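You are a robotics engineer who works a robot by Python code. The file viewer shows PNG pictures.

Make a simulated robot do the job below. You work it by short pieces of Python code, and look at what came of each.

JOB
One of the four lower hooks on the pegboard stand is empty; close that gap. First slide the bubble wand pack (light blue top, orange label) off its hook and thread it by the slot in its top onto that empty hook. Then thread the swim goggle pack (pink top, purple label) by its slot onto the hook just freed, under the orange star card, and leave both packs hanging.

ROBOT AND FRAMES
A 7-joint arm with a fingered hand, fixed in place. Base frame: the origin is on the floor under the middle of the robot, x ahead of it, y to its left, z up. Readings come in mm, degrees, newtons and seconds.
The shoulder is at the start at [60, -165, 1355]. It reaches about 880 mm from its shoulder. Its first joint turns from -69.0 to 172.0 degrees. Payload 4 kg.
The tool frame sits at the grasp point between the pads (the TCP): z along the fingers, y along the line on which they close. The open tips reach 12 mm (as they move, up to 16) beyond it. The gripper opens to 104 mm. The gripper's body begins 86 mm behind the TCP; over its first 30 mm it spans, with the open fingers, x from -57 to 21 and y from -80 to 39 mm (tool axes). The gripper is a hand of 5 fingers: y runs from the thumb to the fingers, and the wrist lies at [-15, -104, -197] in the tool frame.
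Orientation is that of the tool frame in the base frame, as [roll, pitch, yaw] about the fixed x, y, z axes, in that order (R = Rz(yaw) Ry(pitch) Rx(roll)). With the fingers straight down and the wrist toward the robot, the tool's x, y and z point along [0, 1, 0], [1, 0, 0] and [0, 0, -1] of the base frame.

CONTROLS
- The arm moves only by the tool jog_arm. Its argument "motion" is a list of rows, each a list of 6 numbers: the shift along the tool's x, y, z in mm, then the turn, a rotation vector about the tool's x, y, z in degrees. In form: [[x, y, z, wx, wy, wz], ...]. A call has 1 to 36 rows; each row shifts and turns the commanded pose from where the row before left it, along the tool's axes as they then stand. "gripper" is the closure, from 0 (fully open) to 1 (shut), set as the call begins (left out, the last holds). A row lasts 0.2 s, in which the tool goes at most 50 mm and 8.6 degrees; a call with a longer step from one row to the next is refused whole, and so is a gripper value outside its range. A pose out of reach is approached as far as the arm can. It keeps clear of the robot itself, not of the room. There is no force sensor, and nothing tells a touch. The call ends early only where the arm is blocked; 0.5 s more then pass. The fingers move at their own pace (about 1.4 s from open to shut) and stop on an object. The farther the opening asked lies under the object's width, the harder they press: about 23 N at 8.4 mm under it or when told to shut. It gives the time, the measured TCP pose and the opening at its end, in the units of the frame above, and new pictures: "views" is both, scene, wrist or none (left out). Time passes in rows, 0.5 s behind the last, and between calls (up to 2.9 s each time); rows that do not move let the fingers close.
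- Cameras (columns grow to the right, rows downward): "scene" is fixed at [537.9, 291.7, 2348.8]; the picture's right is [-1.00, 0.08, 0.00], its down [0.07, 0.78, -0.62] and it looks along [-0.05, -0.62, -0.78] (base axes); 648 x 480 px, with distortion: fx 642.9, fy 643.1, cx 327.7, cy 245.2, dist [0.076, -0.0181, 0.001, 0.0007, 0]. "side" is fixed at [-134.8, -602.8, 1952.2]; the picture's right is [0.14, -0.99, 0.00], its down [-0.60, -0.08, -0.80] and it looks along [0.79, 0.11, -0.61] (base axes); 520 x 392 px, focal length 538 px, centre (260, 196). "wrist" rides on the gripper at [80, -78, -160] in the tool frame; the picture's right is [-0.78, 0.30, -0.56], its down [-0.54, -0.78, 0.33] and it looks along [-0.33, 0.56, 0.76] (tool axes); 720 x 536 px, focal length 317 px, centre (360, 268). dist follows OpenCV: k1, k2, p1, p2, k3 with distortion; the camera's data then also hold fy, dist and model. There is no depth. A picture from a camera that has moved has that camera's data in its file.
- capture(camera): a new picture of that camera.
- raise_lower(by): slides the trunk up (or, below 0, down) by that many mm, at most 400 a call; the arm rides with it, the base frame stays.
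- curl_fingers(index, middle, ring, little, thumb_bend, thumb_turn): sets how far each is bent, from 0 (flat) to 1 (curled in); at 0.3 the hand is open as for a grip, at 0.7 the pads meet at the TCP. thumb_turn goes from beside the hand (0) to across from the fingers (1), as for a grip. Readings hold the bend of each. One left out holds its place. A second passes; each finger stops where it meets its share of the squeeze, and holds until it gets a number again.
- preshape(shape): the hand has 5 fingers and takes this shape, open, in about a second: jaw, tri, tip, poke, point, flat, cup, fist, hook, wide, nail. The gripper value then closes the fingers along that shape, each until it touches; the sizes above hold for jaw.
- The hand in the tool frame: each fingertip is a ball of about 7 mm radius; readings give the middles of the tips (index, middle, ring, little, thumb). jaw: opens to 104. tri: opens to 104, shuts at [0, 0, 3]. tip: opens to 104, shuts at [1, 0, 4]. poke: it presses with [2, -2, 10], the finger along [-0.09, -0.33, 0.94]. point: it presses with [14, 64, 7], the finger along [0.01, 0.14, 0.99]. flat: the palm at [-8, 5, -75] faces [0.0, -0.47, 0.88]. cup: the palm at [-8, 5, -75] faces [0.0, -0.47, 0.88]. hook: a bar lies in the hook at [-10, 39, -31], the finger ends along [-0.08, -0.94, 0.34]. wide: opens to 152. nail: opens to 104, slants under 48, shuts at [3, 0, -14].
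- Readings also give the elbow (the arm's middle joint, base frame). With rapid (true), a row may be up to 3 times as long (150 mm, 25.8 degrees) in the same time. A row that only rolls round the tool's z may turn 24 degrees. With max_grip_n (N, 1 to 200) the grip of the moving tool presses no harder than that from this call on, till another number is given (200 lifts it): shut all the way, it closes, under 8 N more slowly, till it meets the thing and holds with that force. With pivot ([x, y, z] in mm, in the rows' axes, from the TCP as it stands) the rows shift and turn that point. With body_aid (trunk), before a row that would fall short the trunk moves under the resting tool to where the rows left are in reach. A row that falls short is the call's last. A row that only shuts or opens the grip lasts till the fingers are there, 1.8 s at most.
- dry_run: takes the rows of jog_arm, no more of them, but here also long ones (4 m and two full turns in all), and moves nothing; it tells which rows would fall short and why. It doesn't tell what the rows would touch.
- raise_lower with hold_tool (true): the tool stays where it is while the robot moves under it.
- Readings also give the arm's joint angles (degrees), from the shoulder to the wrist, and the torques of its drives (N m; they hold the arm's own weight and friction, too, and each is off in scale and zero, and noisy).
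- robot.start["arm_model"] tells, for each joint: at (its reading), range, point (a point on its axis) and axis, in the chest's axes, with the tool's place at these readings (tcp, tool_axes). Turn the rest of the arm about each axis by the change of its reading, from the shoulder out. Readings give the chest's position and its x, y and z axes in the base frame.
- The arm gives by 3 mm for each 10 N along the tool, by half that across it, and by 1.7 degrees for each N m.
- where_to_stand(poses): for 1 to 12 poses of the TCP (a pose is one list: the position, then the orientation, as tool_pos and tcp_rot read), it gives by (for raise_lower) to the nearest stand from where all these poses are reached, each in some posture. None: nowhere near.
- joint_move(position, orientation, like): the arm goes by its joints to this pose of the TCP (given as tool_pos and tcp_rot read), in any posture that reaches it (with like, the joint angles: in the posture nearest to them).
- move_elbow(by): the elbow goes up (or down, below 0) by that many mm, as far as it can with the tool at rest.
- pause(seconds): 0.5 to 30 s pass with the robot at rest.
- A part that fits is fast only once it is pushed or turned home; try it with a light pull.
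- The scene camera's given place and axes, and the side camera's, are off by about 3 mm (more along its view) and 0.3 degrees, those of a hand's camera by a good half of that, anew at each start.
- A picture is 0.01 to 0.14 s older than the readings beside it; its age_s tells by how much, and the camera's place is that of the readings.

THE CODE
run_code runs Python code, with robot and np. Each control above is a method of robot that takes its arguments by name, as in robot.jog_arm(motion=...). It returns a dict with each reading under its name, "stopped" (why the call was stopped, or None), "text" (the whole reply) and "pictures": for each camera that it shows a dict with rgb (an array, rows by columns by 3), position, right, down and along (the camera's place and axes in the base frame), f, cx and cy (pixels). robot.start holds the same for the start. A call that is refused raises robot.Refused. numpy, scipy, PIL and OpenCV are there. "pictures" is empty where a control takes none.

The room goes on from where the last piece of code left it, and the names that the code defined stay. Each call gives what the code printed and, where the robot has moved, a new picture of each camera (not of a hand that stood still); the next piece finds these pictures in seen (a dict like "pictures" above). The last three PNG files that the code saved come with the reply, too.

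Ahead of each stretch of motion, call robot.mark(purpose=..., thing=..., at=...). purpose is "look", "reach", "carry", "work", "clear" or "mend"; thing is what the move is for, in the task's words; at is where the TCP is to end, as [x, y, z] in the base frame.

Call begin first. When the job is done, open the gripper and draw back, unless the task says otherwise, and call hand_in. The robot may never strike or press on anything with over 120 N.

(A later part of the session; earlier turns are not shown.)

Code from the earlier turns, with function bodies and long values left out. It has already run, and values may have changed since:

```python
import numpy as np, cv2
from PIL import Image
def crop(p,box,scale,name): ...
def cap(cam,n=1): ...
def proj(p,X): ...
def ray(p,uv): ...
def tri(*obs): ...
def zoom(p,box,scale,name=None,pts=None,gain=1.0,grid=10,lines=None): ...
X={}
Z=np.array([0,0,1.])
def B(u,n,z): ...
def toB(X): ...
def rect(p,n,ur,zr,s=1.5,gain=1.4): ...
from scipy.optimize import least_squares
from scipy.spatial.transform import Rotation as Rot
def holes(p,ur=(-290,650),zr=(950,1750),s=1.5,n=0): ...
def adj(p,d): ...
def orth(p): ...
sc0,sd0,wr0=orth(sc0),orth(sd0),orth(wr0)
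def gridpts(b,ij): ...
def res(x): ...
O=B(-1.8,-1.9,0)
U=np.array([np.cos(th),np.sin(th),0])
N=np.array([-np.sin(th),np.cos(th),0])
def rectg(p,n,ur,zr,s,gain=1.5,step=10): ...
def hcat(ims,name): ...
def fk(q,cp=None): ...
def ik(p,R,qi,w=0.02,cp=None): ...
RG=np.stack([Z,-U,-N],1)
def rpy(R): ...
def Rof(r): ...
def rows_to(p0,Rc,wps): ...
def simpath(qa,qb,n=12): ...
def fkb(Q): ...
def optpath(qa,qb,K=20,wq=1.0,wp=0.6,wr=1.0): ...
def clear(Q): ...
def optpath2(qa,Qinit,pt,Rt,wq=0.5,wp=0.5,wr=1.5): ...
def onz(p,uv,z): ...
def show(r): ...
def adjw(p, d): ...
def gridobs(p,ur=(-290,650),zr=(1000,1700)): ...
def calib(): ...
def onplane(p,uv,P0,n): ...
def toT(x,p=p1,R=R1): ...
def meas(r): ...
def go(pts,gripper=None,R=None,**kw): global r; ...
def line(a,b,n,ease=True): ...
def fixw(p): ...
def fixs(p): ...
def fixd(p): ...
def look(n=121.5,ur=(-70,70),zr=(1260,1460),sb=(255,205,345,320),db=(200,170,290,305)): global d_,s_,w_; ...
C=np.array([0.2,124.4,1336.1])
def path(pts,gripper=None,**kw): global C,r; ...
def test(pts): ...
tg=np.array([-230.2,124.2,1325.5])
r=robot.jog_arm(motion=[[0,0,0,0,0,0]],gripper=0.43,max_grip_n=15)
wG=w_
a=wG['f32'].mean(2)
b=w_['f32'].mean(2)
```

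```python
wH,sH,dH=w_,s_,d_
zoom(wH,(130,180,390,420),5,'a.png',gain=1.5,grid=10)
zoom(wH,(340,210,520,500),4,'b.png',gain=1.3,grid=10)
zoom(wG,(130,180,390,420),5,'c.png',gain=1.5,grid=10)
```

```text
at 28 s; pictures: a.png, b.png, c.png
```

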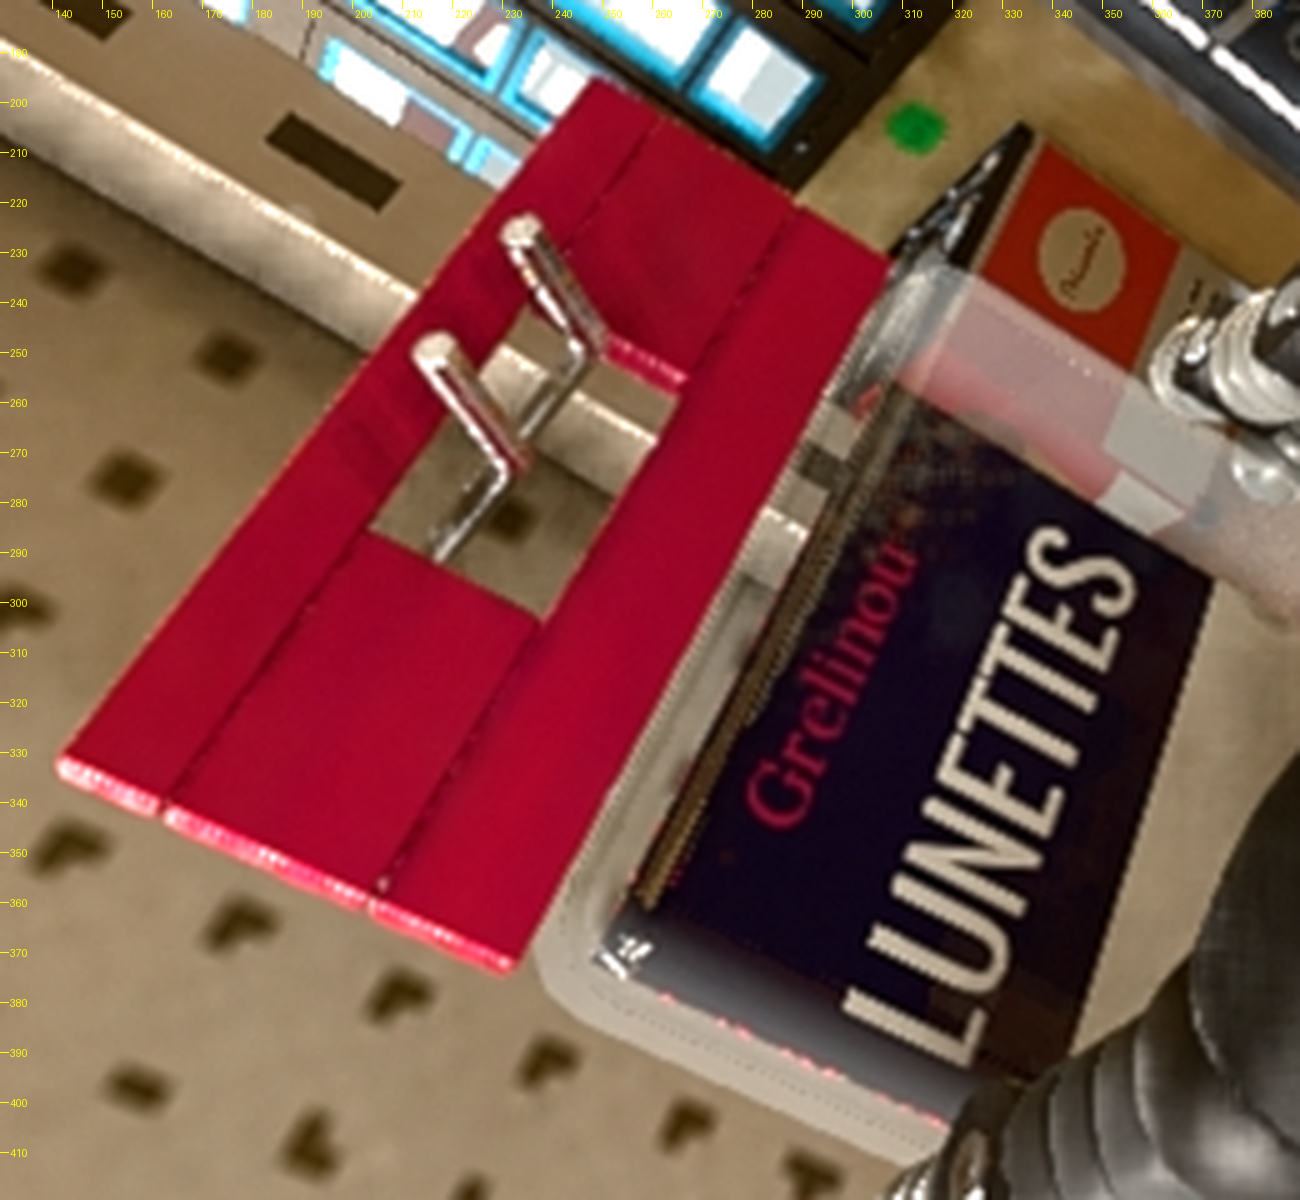

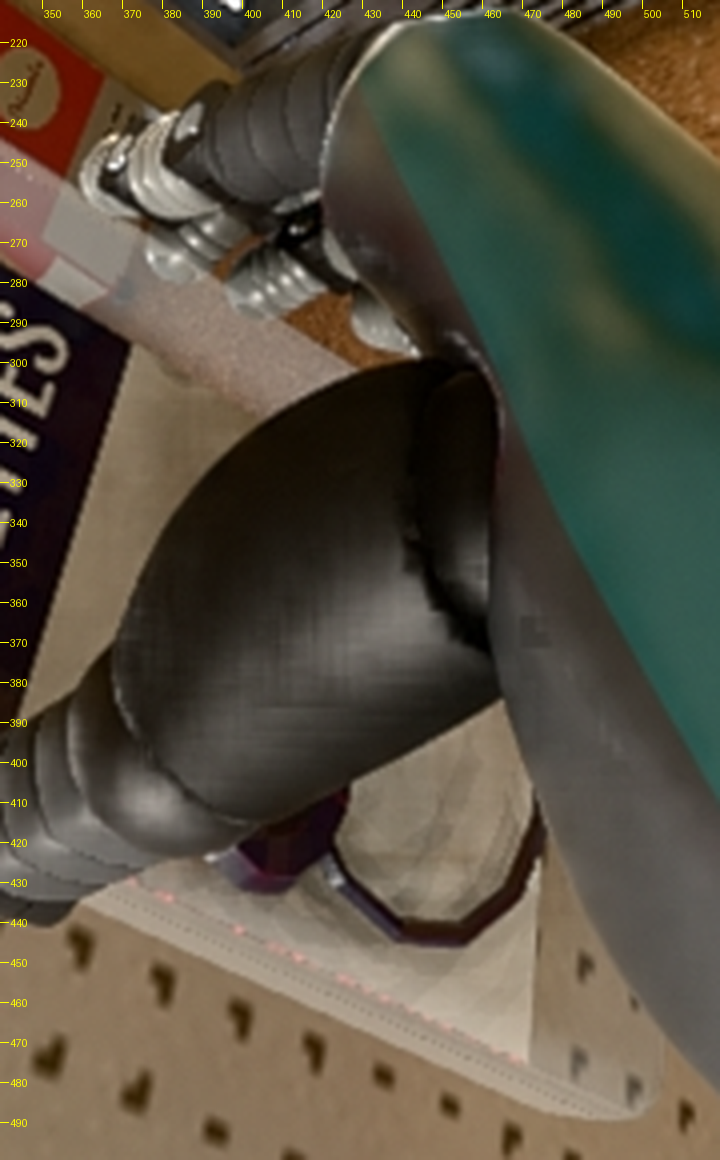

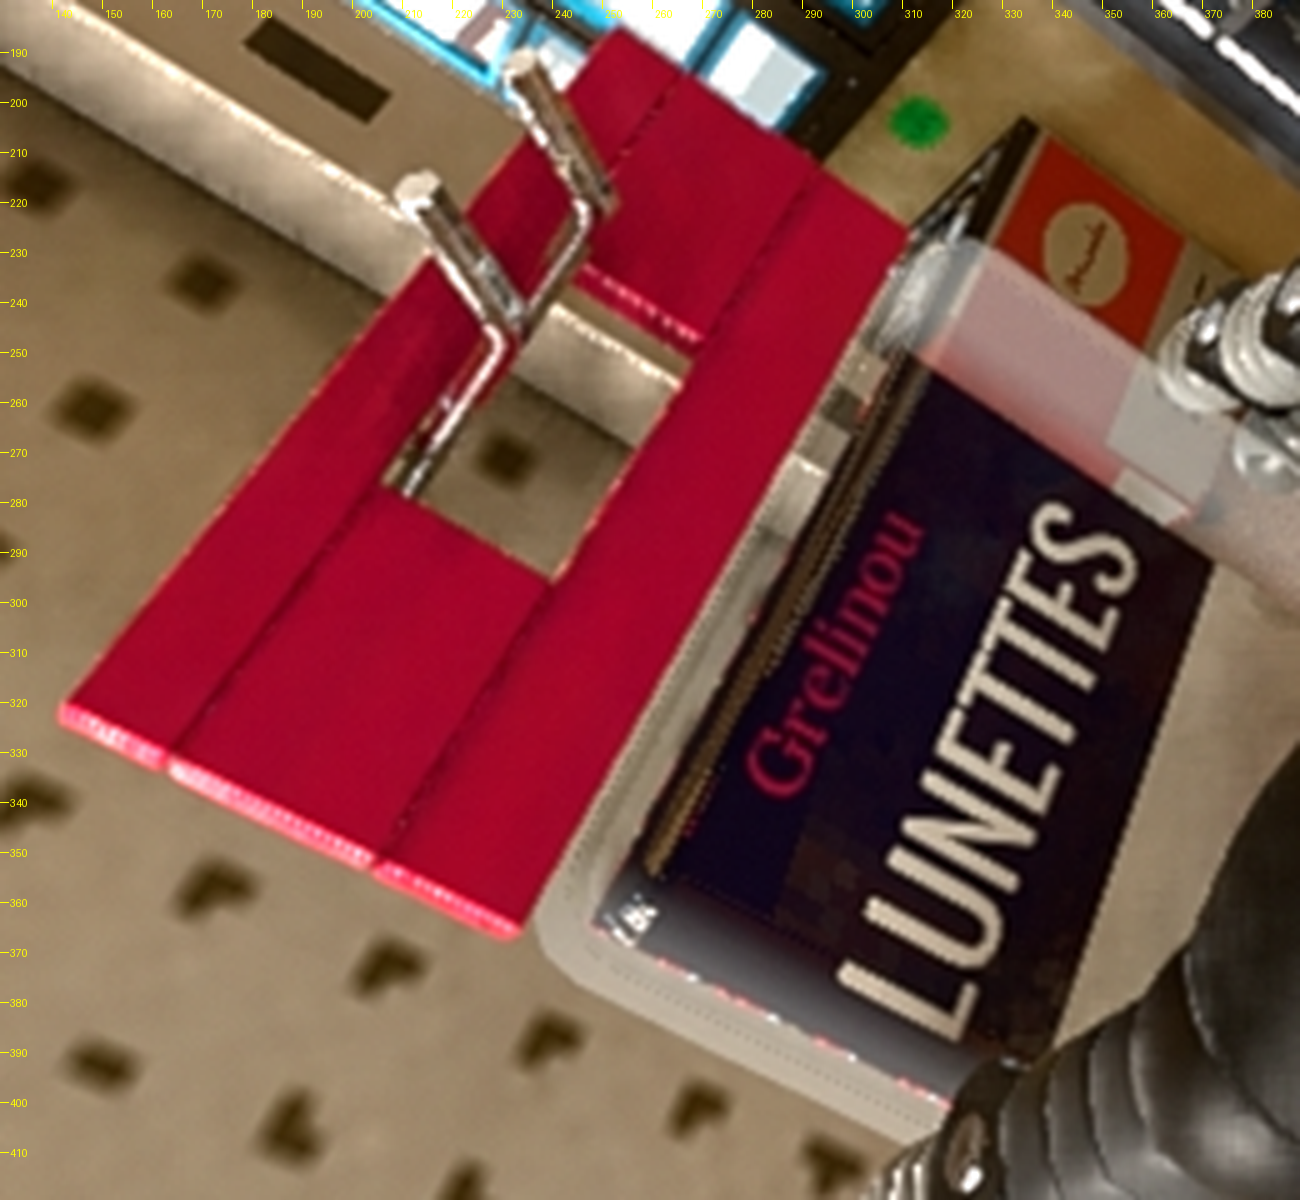

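```python
MP={'TL':(49,0,19.8),'TR':(-49,0,19.8),'BL':(49,0,-24.2),'BR':(-49,0,-24.2),'sTL':(17.7,0,10),'sBL':(17.7,0,-10),'lBR':(-42,-13,-89.6)}
MB=np.stack([U,N,Z],1)
def packpts(x,pts):
    return O+(x[:3]+Rot.from_rotvec(x[3:6],degrees=True).apply(np.array(pts,float)))@MB.T
def fitpack(obs,x0):
    def rs(x): return np.concatenate([((proj(p,packpts(x,[MP[k] for k in d]))-np.array(list(d.values())))/sg).ravel() for p,d,sg in obs])
    f=least_squares(rs,x0,loss='soft_l1');return f.x,np.abs(f.fun).max()
oH={'TL':(141.5,331.3),'TR':(249,194.3),'BR':(308,231),'BL':(233.5,371.5),'sTL':(203,285.3),'sBL':(237.3,304),'lBR':(372.3,295)}
oG={'TL':(142,320),'TR':(252.5,184.5),'BR':(311.5,225.5),'BL':(234.5,364.5),'sTL':(205.7,276.5),'sBL':(239.8,296),'lBR':(372.3,291.7)}
x0=np.array([-229,125,1405,0,0,0.])
xG,e=fitpack([(wG,oG,0.7)],x0);print('G',xG,e,'rel',xG[:3]-[-229,124.3,1326.1])
xH,e=fitpack([(wH,oH,0.7)],x0);print('H',xH,e,'rel',xH[:3]-[-229.8,147.1,1333.7])
xH2,e=fitpack([(wH,oH,0.7),(sH,{'TL':(357.3,181.5),'TR':(386,155.3)},1),(dH,{'TL':(308.3,259.5),'TR':(363.5,300),'BL':(305.3,282),'BR':(357.5,325),'lBR':(352.3,347.3)},1)],x0);print('H all',xH2,e)
tp=np.array(r['fingertips'])@Rof(r['tcp_rot']).T+r['tool_pos']
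print('tips in pack frame (front face of body at n=+10, sides at +-49)');print(Rot.from_rotvec(xH[3:],degrees=True).inv().apply(toB(tp)-xH[:3]))
tG=np.array([[5.7, 57.5, 3.6], [-10.8, 54.8, 4.7], [-28.2, 55.4, 0.7], [-43.2, 51.0, -16.7], [0.6, -57.2, 1.2]])@RG.T+B(-229,124.3,1326.1)
print(Rot.from_rotvec(xG[3:],degrees=True).inv().apply(toB(tG)-xG[:3]))
```

```text
G [-230.7  117.5 1404.1    0.7   -0.8    1.8] 1.2675638578844786 rel [-1.7 -6.8 78. ]
H [-226.4  137.5 1410.5    3.6   -0.2    2.4] 1.6857786891698978 rel [ 3.4 -9.6 76.8]
H all [-227.1  135.7 1410.3    3.7   -0.3    1.7] 2.920015117979915
tips in pack frame (front face of body at n=+10, sides at +-49)
[[ -60.2    4.5  -71.4]
 [ -57.2    2.3  -87.8]
 [ -57.6    4.8 -103.7]
 [ -53.7   21.3 -121.3]
 [  55.1    0.6  -77.4]]
[[ -56.7    4.2  -71.5]
 [ -54.3    2.8  -88.1]
 [ -55.     6.6 -105.5]
 [ -50.2   23.7 -120.8]
 [  57.9    2.8  -78.2]]
at 28 s; pictures: none, as the robot has not moved
```

```python
r=robot.pause(seconds=1.0);show(r)
w_=fixw(orth(cap('wrist',2)))
def flow(pa,pb,pts):
    a=np.clip(pa['f32'][...,0]*1.5,0,255).astype(np.uint8);b=np.clip(pb['f32'][...,0]*1.5,0,255).astype(np.uint8)
    p=np.array(pts,np.float32).reshape(-1,1,2)
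    q,st,er=cv2.calcOpticalFlowPyrLK(a,b,p,None,winSize=(15,15),maxLevel=2)
    return (q-p).reshape(-1,2)
TP=[(141.5,331.3),(233.5,371.5),(237.3,304),(310,380),(345,295),(372,295),(285,340),(445,443)]
np.set_printoptions(precision=2);print(flow(wH,w_,TP))
a=wH['f32'].mean(2);b=w_['f32'].mean(2)
Image.fromarray(np.clip(np.stack([a,b,b],-1)*1.5,0,255).astype(np.uint8)).crop((120,160,520,500)).resize((1200,1020),Image.LANCZOS).save('c.png')
```

```text
stopped None t 28.5 B [-229.8  147.  1334. ] rot err [-0.1 -0.1 -0. ] open 95.3
q [6.2, 30.0, 37.6, 125.1, 142.7, 77.1, -56.5] bend [0.3, 0.34, 0.34, 0.36, 0.34, 0.97] tips [[5.6, 56.9, 3.3], [-10.9, 53.7, 4.4], [-28.4, 54.8, 0.6], [-43.2, 51.0, -16.7], [0.2, -59.0, 2.4]] chest [2.0, -4.7, 1354.8]
[[-0.04 -0.06]
 [-0.41 -0.31]
 [-0.17  0.26]
 [ 4.2   2.23]
 [ 0.3   0.31]
 [ 0.44  0.42]
 [ 0.02  0.3 ]
 [ 1.06  0.56]]
at 29 s; pictures: scene, wrist, side, c.png
```

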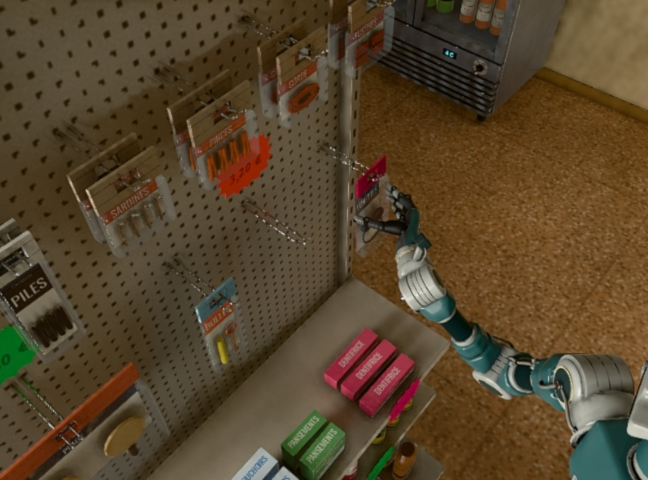

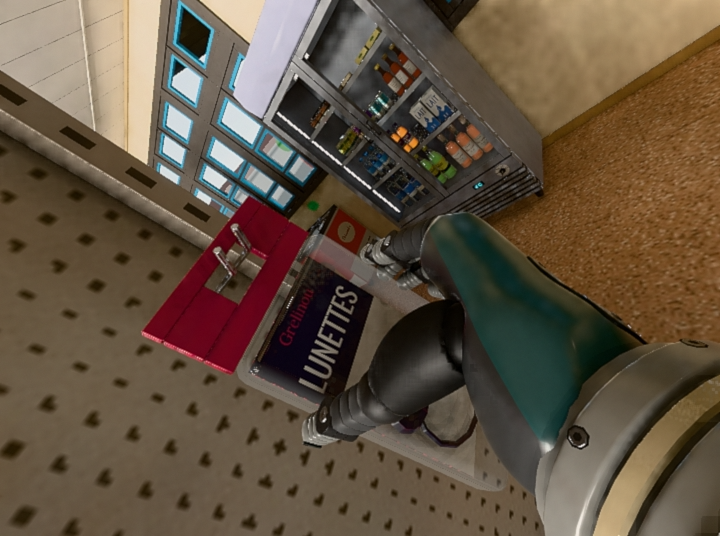

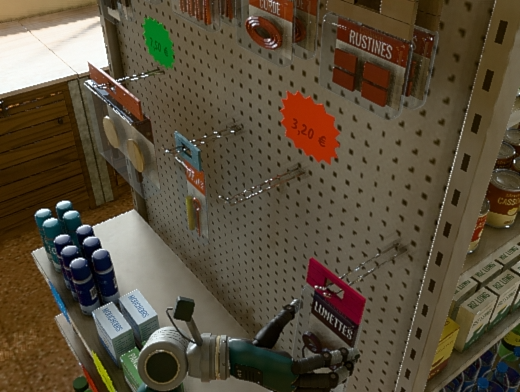

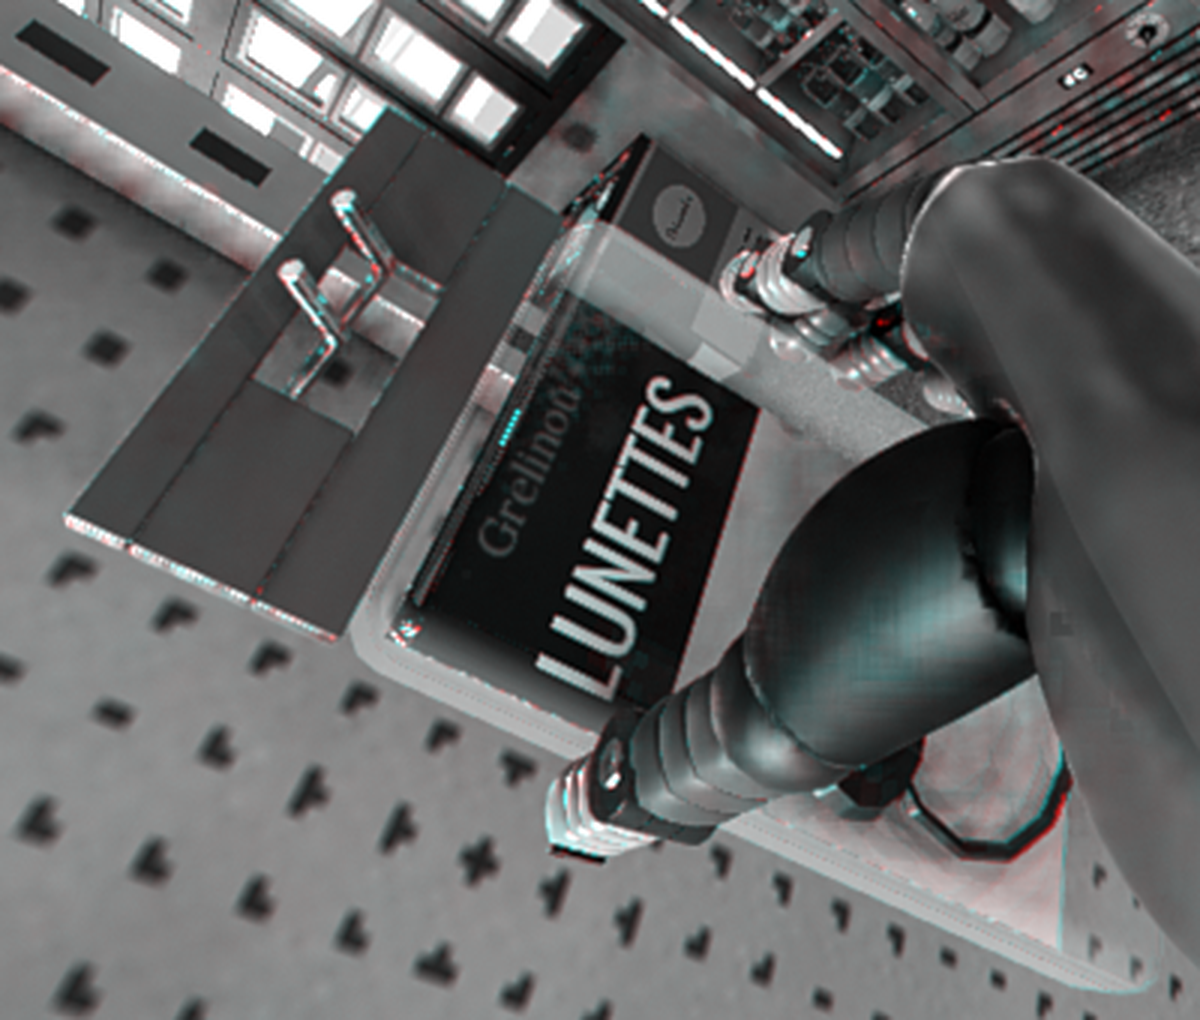

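```python
off=[(-0.5,5,1.8),(-1,12,3.8),(-1,19,8.3),(-1,26,12.5),(-1,35,14.5),(0,45,15.2),(5,55,16),(17,62,17),(38,66,18),(66,68,19.2),(98,68,20.4),(130,68,21.4),(161,67,22.3),(188,65,23),(208,62,23.4),(220,58,23.6),(226,54,23.6),(226.7,52,23.6)]
pts=[C+np.array(o) for o in off]
robot.mark(purpose='carry',thing='swim goggle pack',at=[float(v) for v in B(-2,120,1337)])
path(pts)
look(n=C[1]-11,ur=(-70,70),zr=(1290,1470),sb=(265,205,365,320),db=(170,160,270,300))
print(flow(wH,w_,TP))
zoom(w_,(130,180,390,420),5,'c.png',gain=1.5,grid=10)
```

```text
stopped None t 32.4 B [  -1.41  202.79 1357.6 ] rot err [-0.13 -0.1  -0.01] open 96.2
q [30.2, 16.6, -2.2, 120.6, 110.1, 96.0, -58.2] bend [0.31, 0.34, 0.34, 0.36, 0.34, 0.98] tips [[5.6, 56.9, 3.3], [-11.3, 54.5, 4.3], [-27.2, 54.1, 0.8], [-43.2, 51.0, -16.7], [0.4, -58.2, 1.6]] chest [3.0, -3.7, 1356.0]
meas-cmd [1.09 2.59 0.5 ]
[[-90.64 -81.44]
 [  1.01   0.69]
 [ 62.06 -98.14]
 [  5.76   3.1 ]
 [  0.02   0.53]
 [ -0.69   1.47]
 [  0.12   0.58]
 [ -0.36   0.12]]
at 32 s; pictures: scene, wrist, side, a.png, b.png, c.png
```

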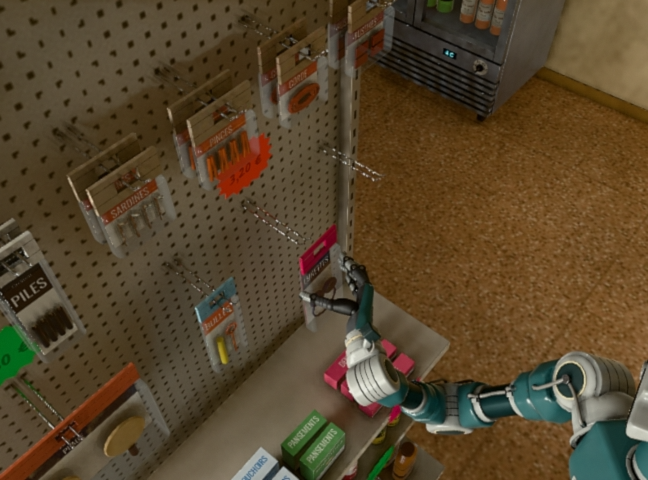

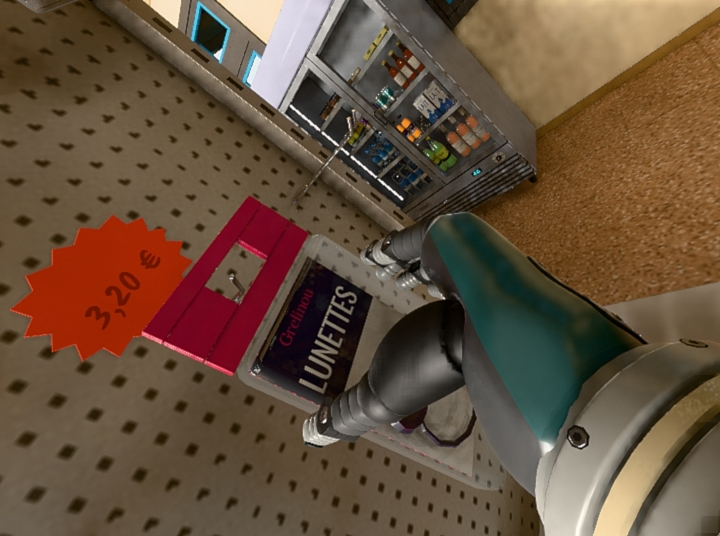

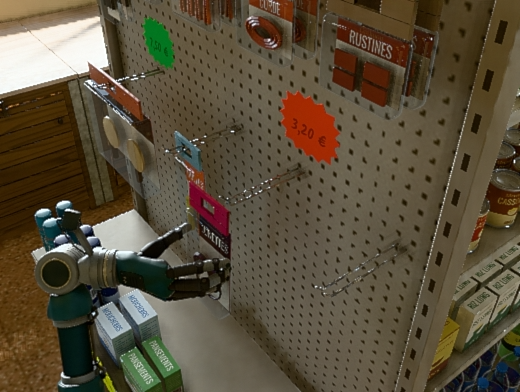

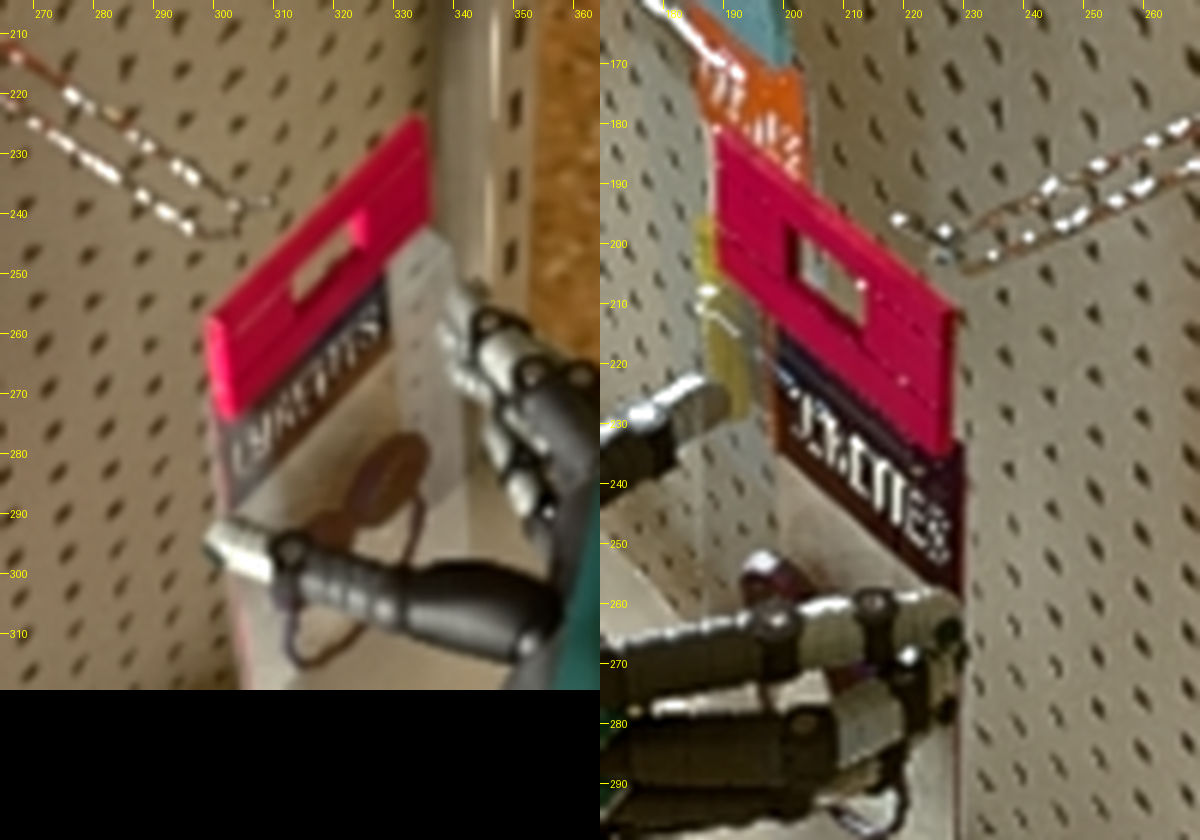

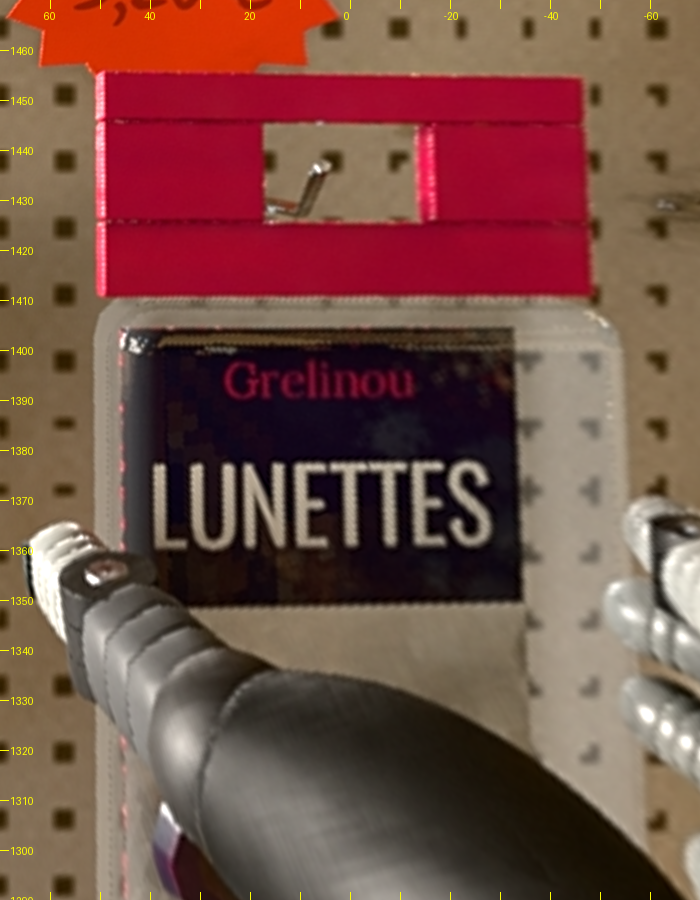

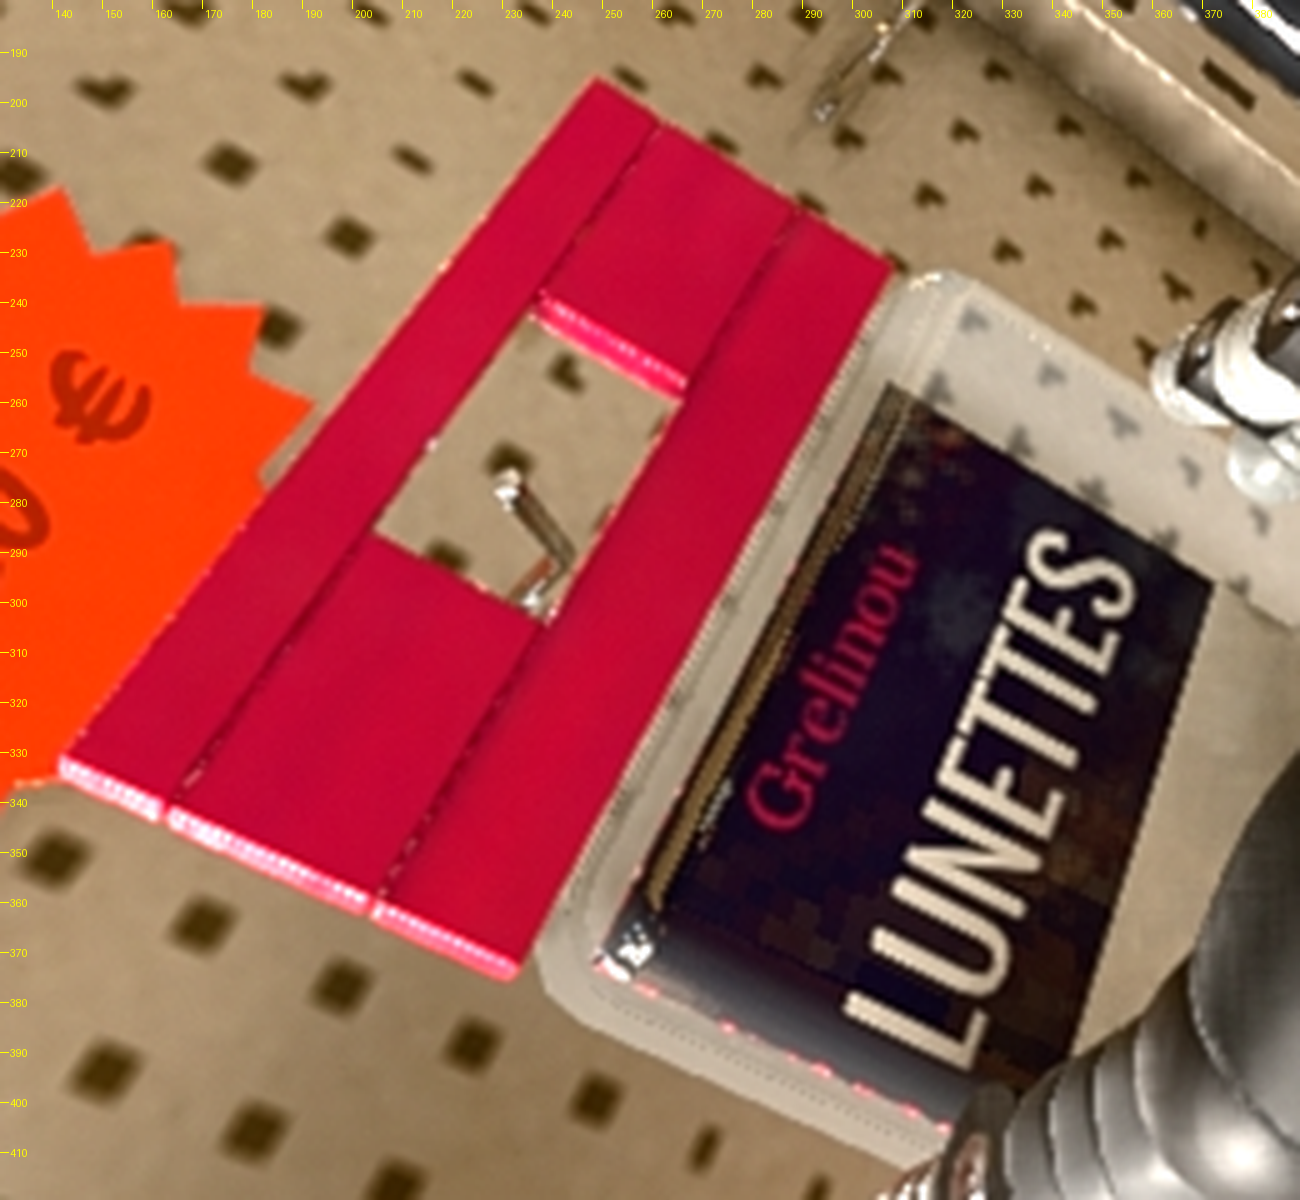

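```python
off=[(0.6,-8,0.6),(1.1,-17,0.8),(1.2,-26,-0.5),(1.2,-32,-4.2),(1.2,-38,-8.3),(1.2,-45,-11),(1.2,-55,-11.6),(1.2,-65,-11.8),(1.2,-72,-13.2),(1.2,-75,-16.5),(1.2,-75.5,-19.7)]
pts=[C+np.array(o) for o in off]
robot.mark(purpose='carry',thing='swim goggle pack',at=[float(v) for v in B(*pts[-1])])
path(pts)
look(n=C[1]-9,ur=(-70,70),zr=(1290,1470),sb=(245,195,345,310),db=(200,160,300,300))
```

```text
stopped None t 34.9 B [  -0.11  126.06 1339.3 ] rot err [-0.03  0.01 -0.1 ] open 96.0
q [32.6, 18.8, 2.1, 107.0, 114.5, 88.2, -49.1] bend [0.31, 0.34, 0.34, 0.36, 0.34, 0.97] tips [[5.6, 56.9, 3.3], [-11.3, 54.5, 4.3], [-27.2, 54.1, 0.8], [-43.2, 51.0, -16.7], [0.4, -58.2, 1.6]] chest [3.1, -4.2, 1356.1]
meas-cmd [1.19 1.36 1.9 ]
at 35 s; pictures: scene, wrist, side, a.png, b.png
```

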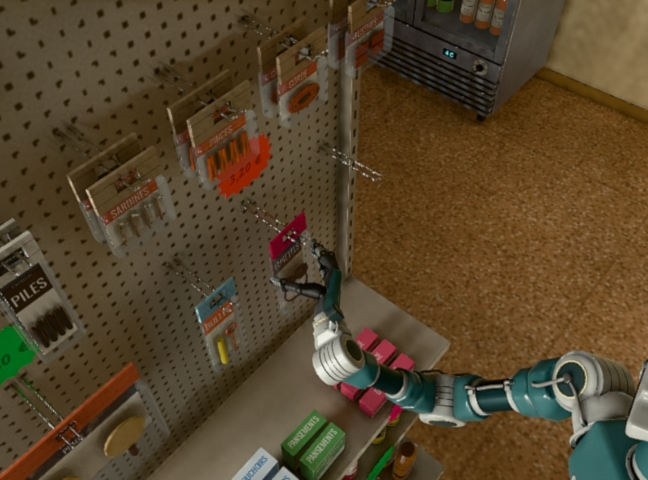

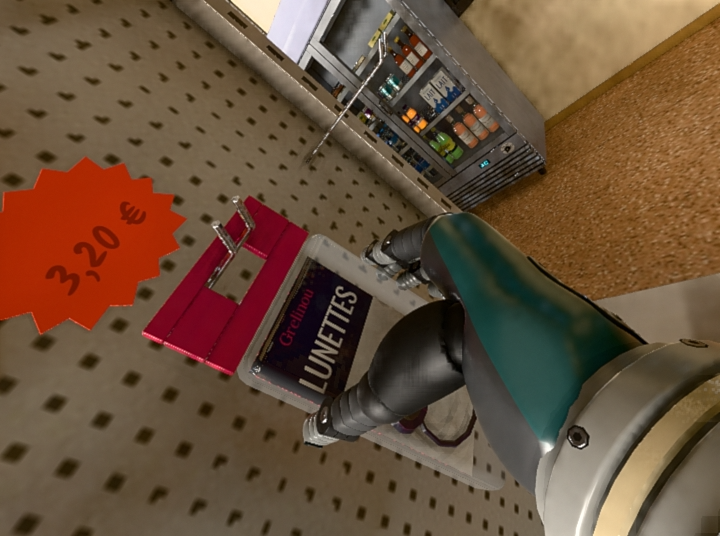

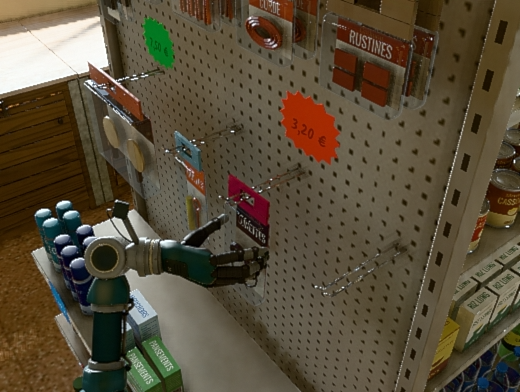

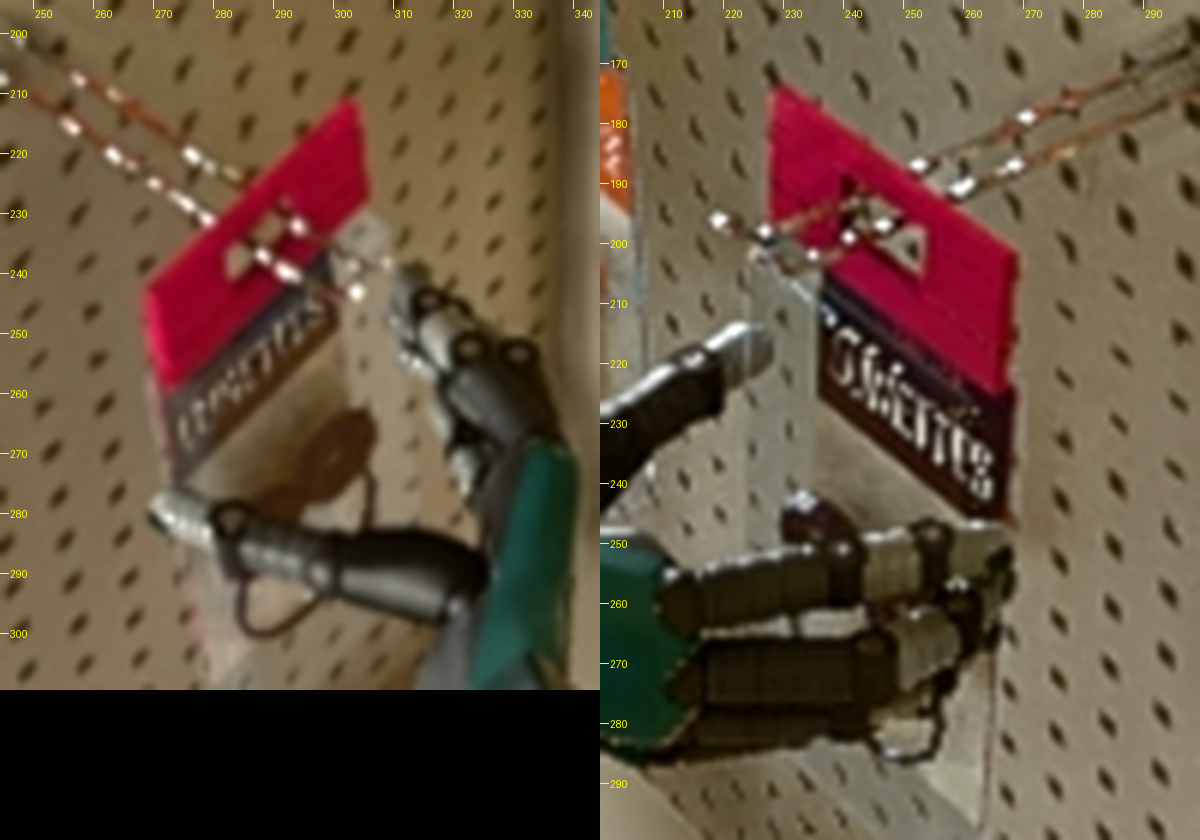

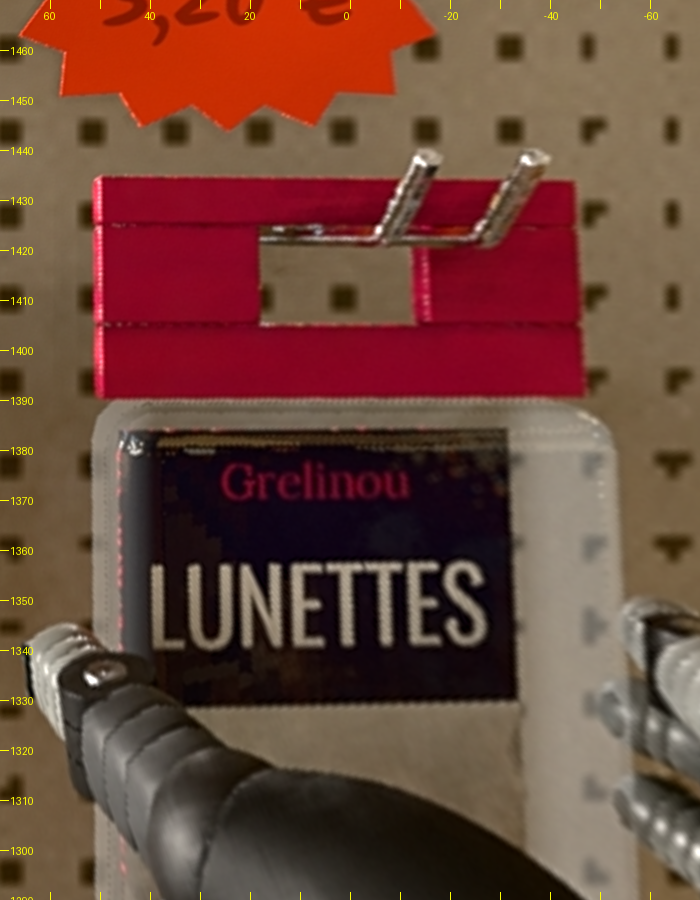

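```python
off=[(0,0,0),(0,0,0),(0,0,0),(0,8,0),(0,28,0),(0,58,0),(0,90,0),(0,116,0),(0,131,0),(0,135,0)]
pts=[C+np.array(o) for o in off]
robot.mark(purpose='clear',thing='swim goggle pack',at=[float(v) for v in B(*pts[-1])])
path(pts,gripper=0)
look(n=115,ur=(-70,70),zr=(1270,1470),sb=(180,195,330,380),db=(155,115,315,310))
hcat([zoom(s_,(180,195,330,380),5,gain=1.5),zoom(d_,(155,115,315,310),5,gain=1.5)],'a.png')
a=sc0['f32'].mean(2);b=s_['f32'].mean(2)
Image.fromarray(np.clip(np.stack([a,b,b],-1)*1.6,0,255).astype(np.uint8)).resize((1296,960),Image.LANCZOS).save('c.png')
```

```text
stopped None t 38.5 B [  -1.6   260.27 1338.4 ] rot err [-0.13 -0.1  -0.01] open 152.2
q [24.0, 12.8, -6.6, 129.2, 103.0, 99.3, -60.4] bend [0.14, 0.16, 0.13, 0.0, 0.0, 1.0] tips [[5.5, 81.9, -13.1], [-10.5, 83.2, -13.3], [-27.1, 82.5, -17.0], [-45.4, 76.8, -37.2], [0.0, -82.9, -14.4]] chest [3.1, -3.0, 1354.9]
meas-cmd [-0.3   0.57  1.  ]
at 39 s; pictures: scene, wrist, side, b.png, a.png, c.png
```

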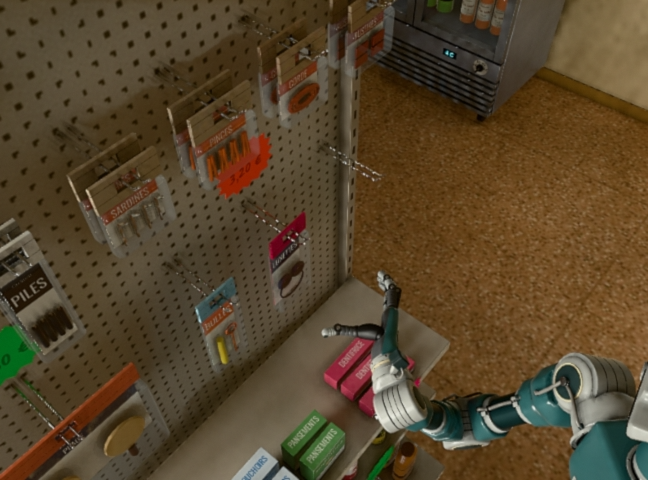

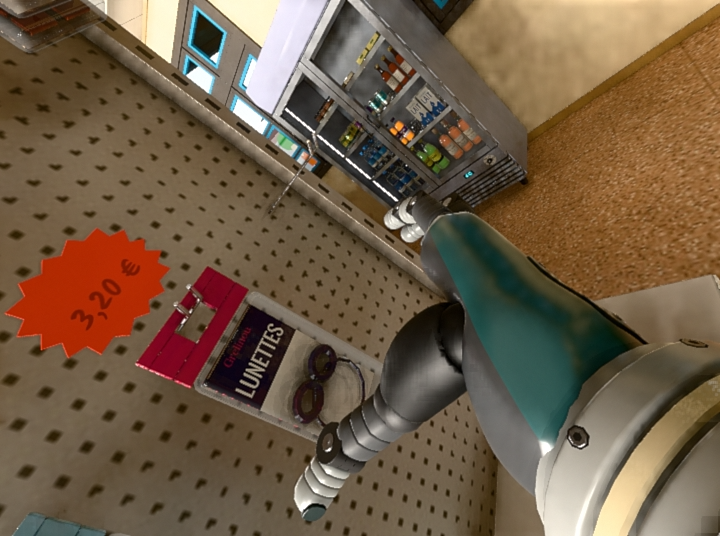

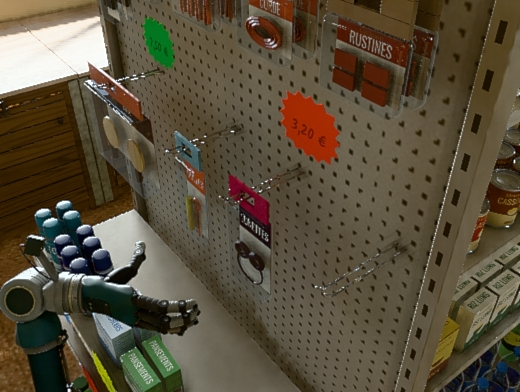

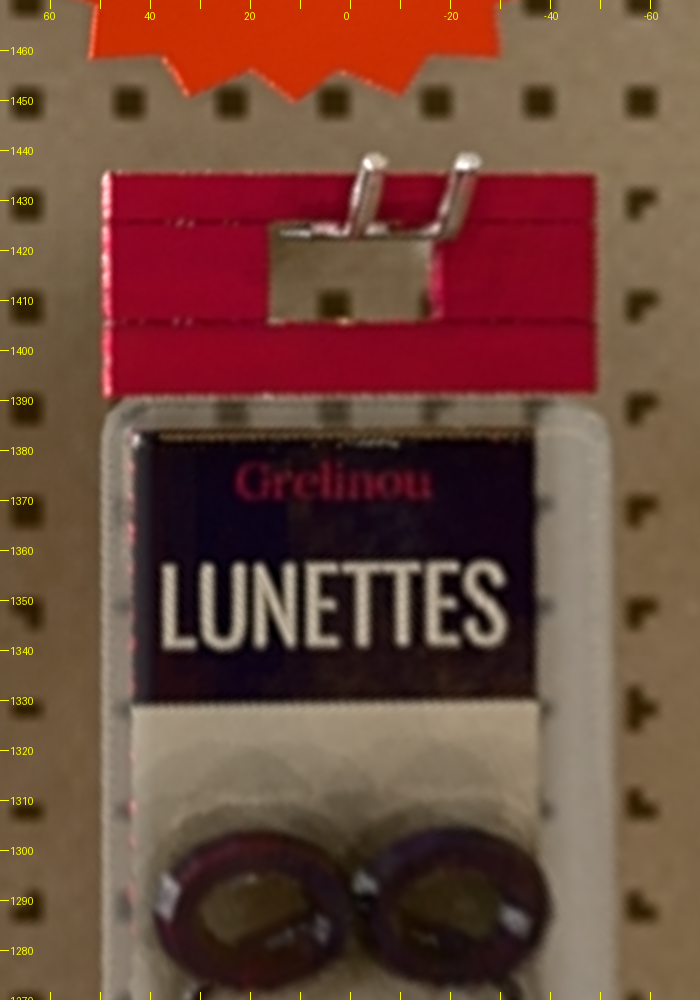

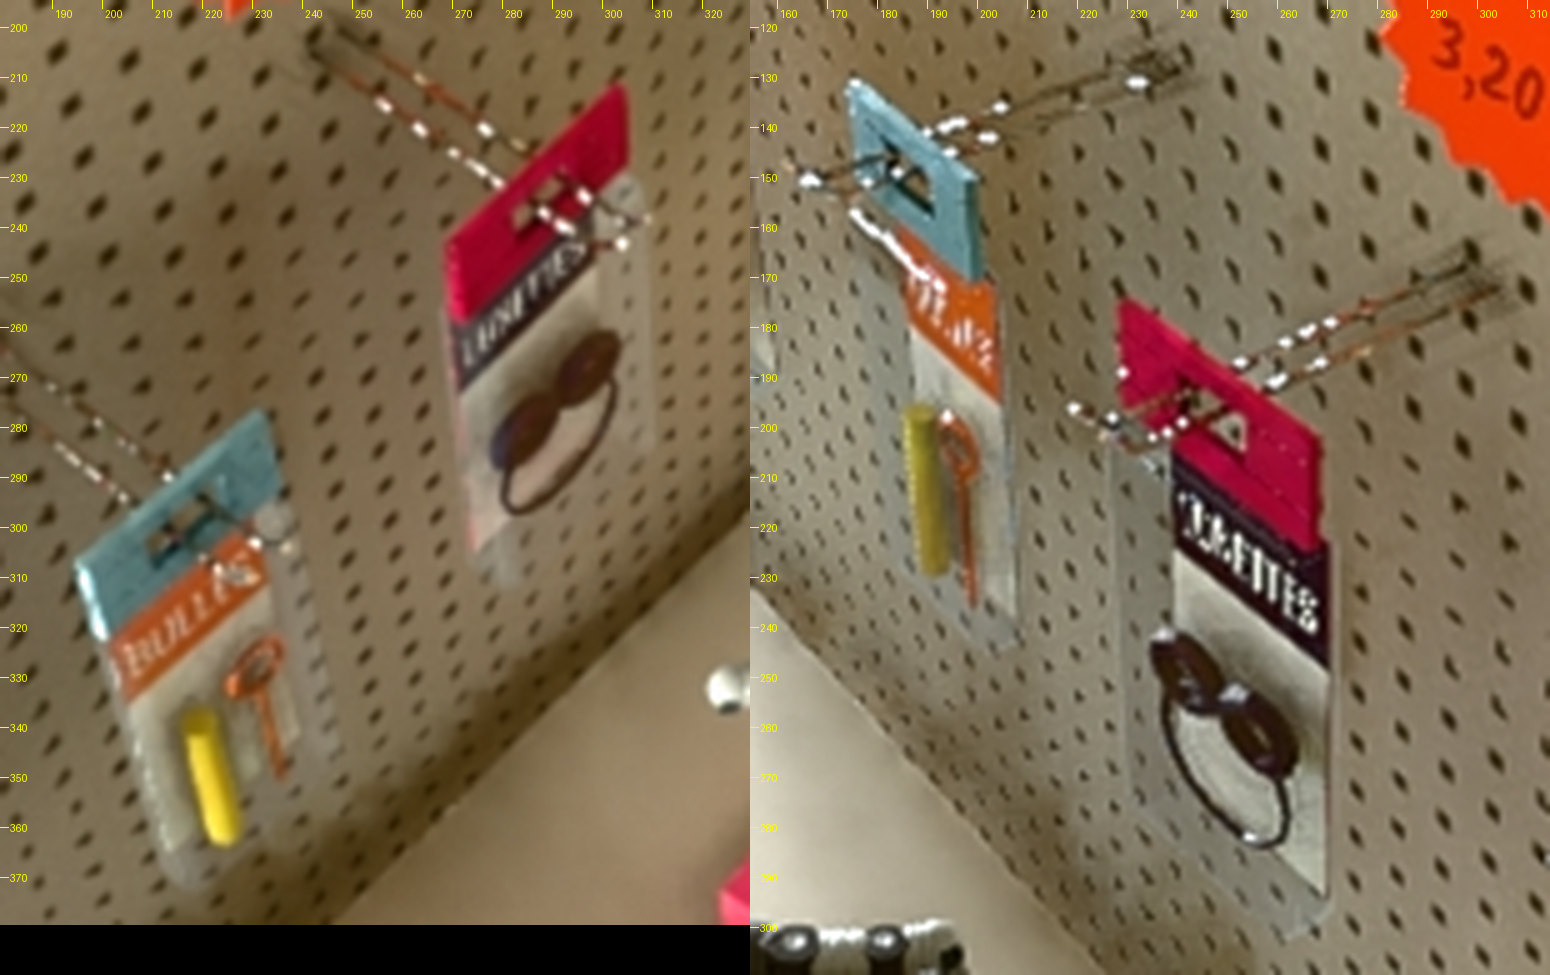

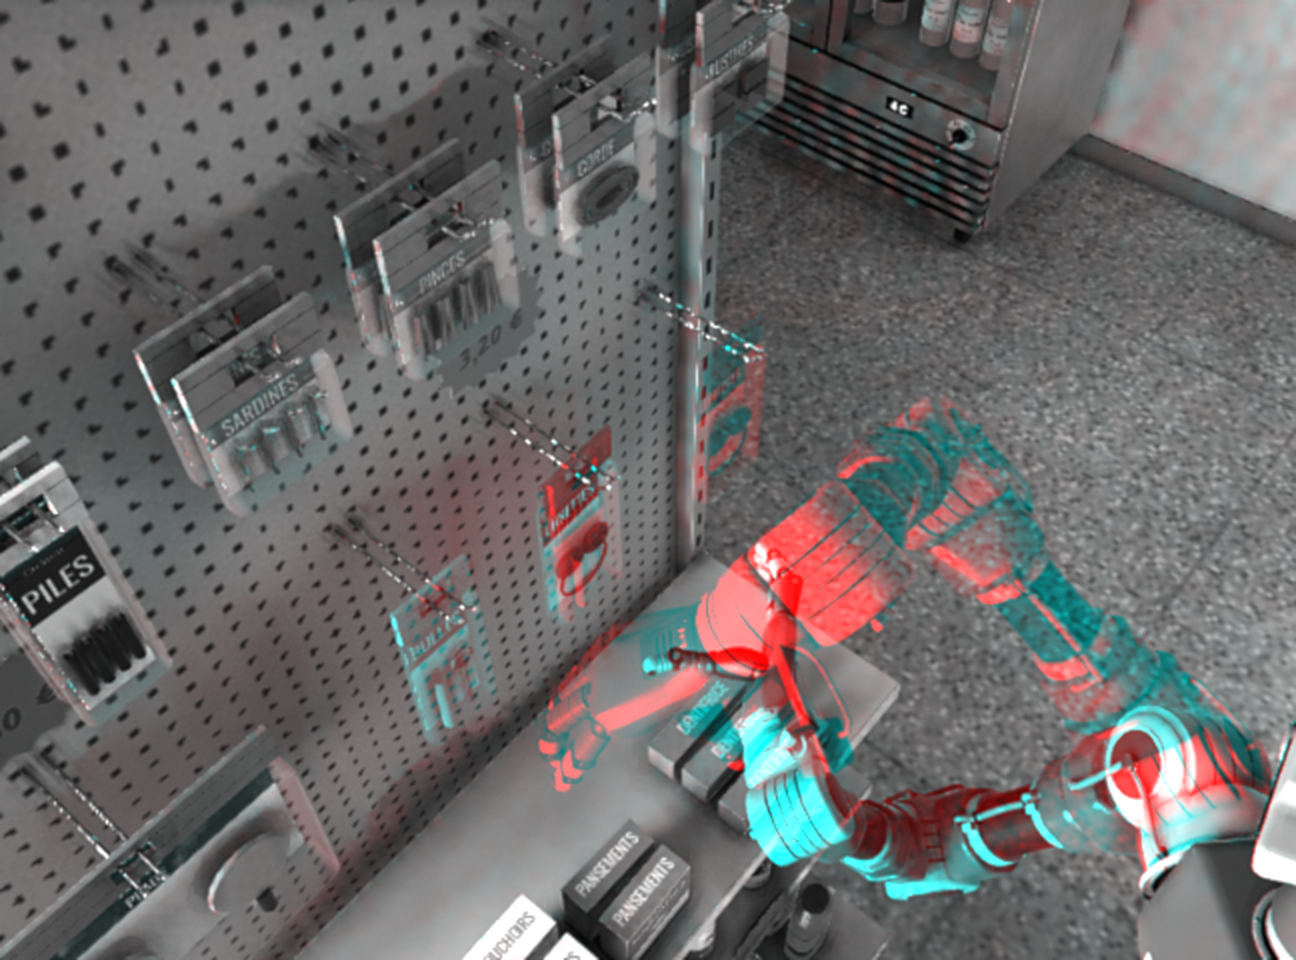

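Request:
hand_in()

```text
Handed in.
```

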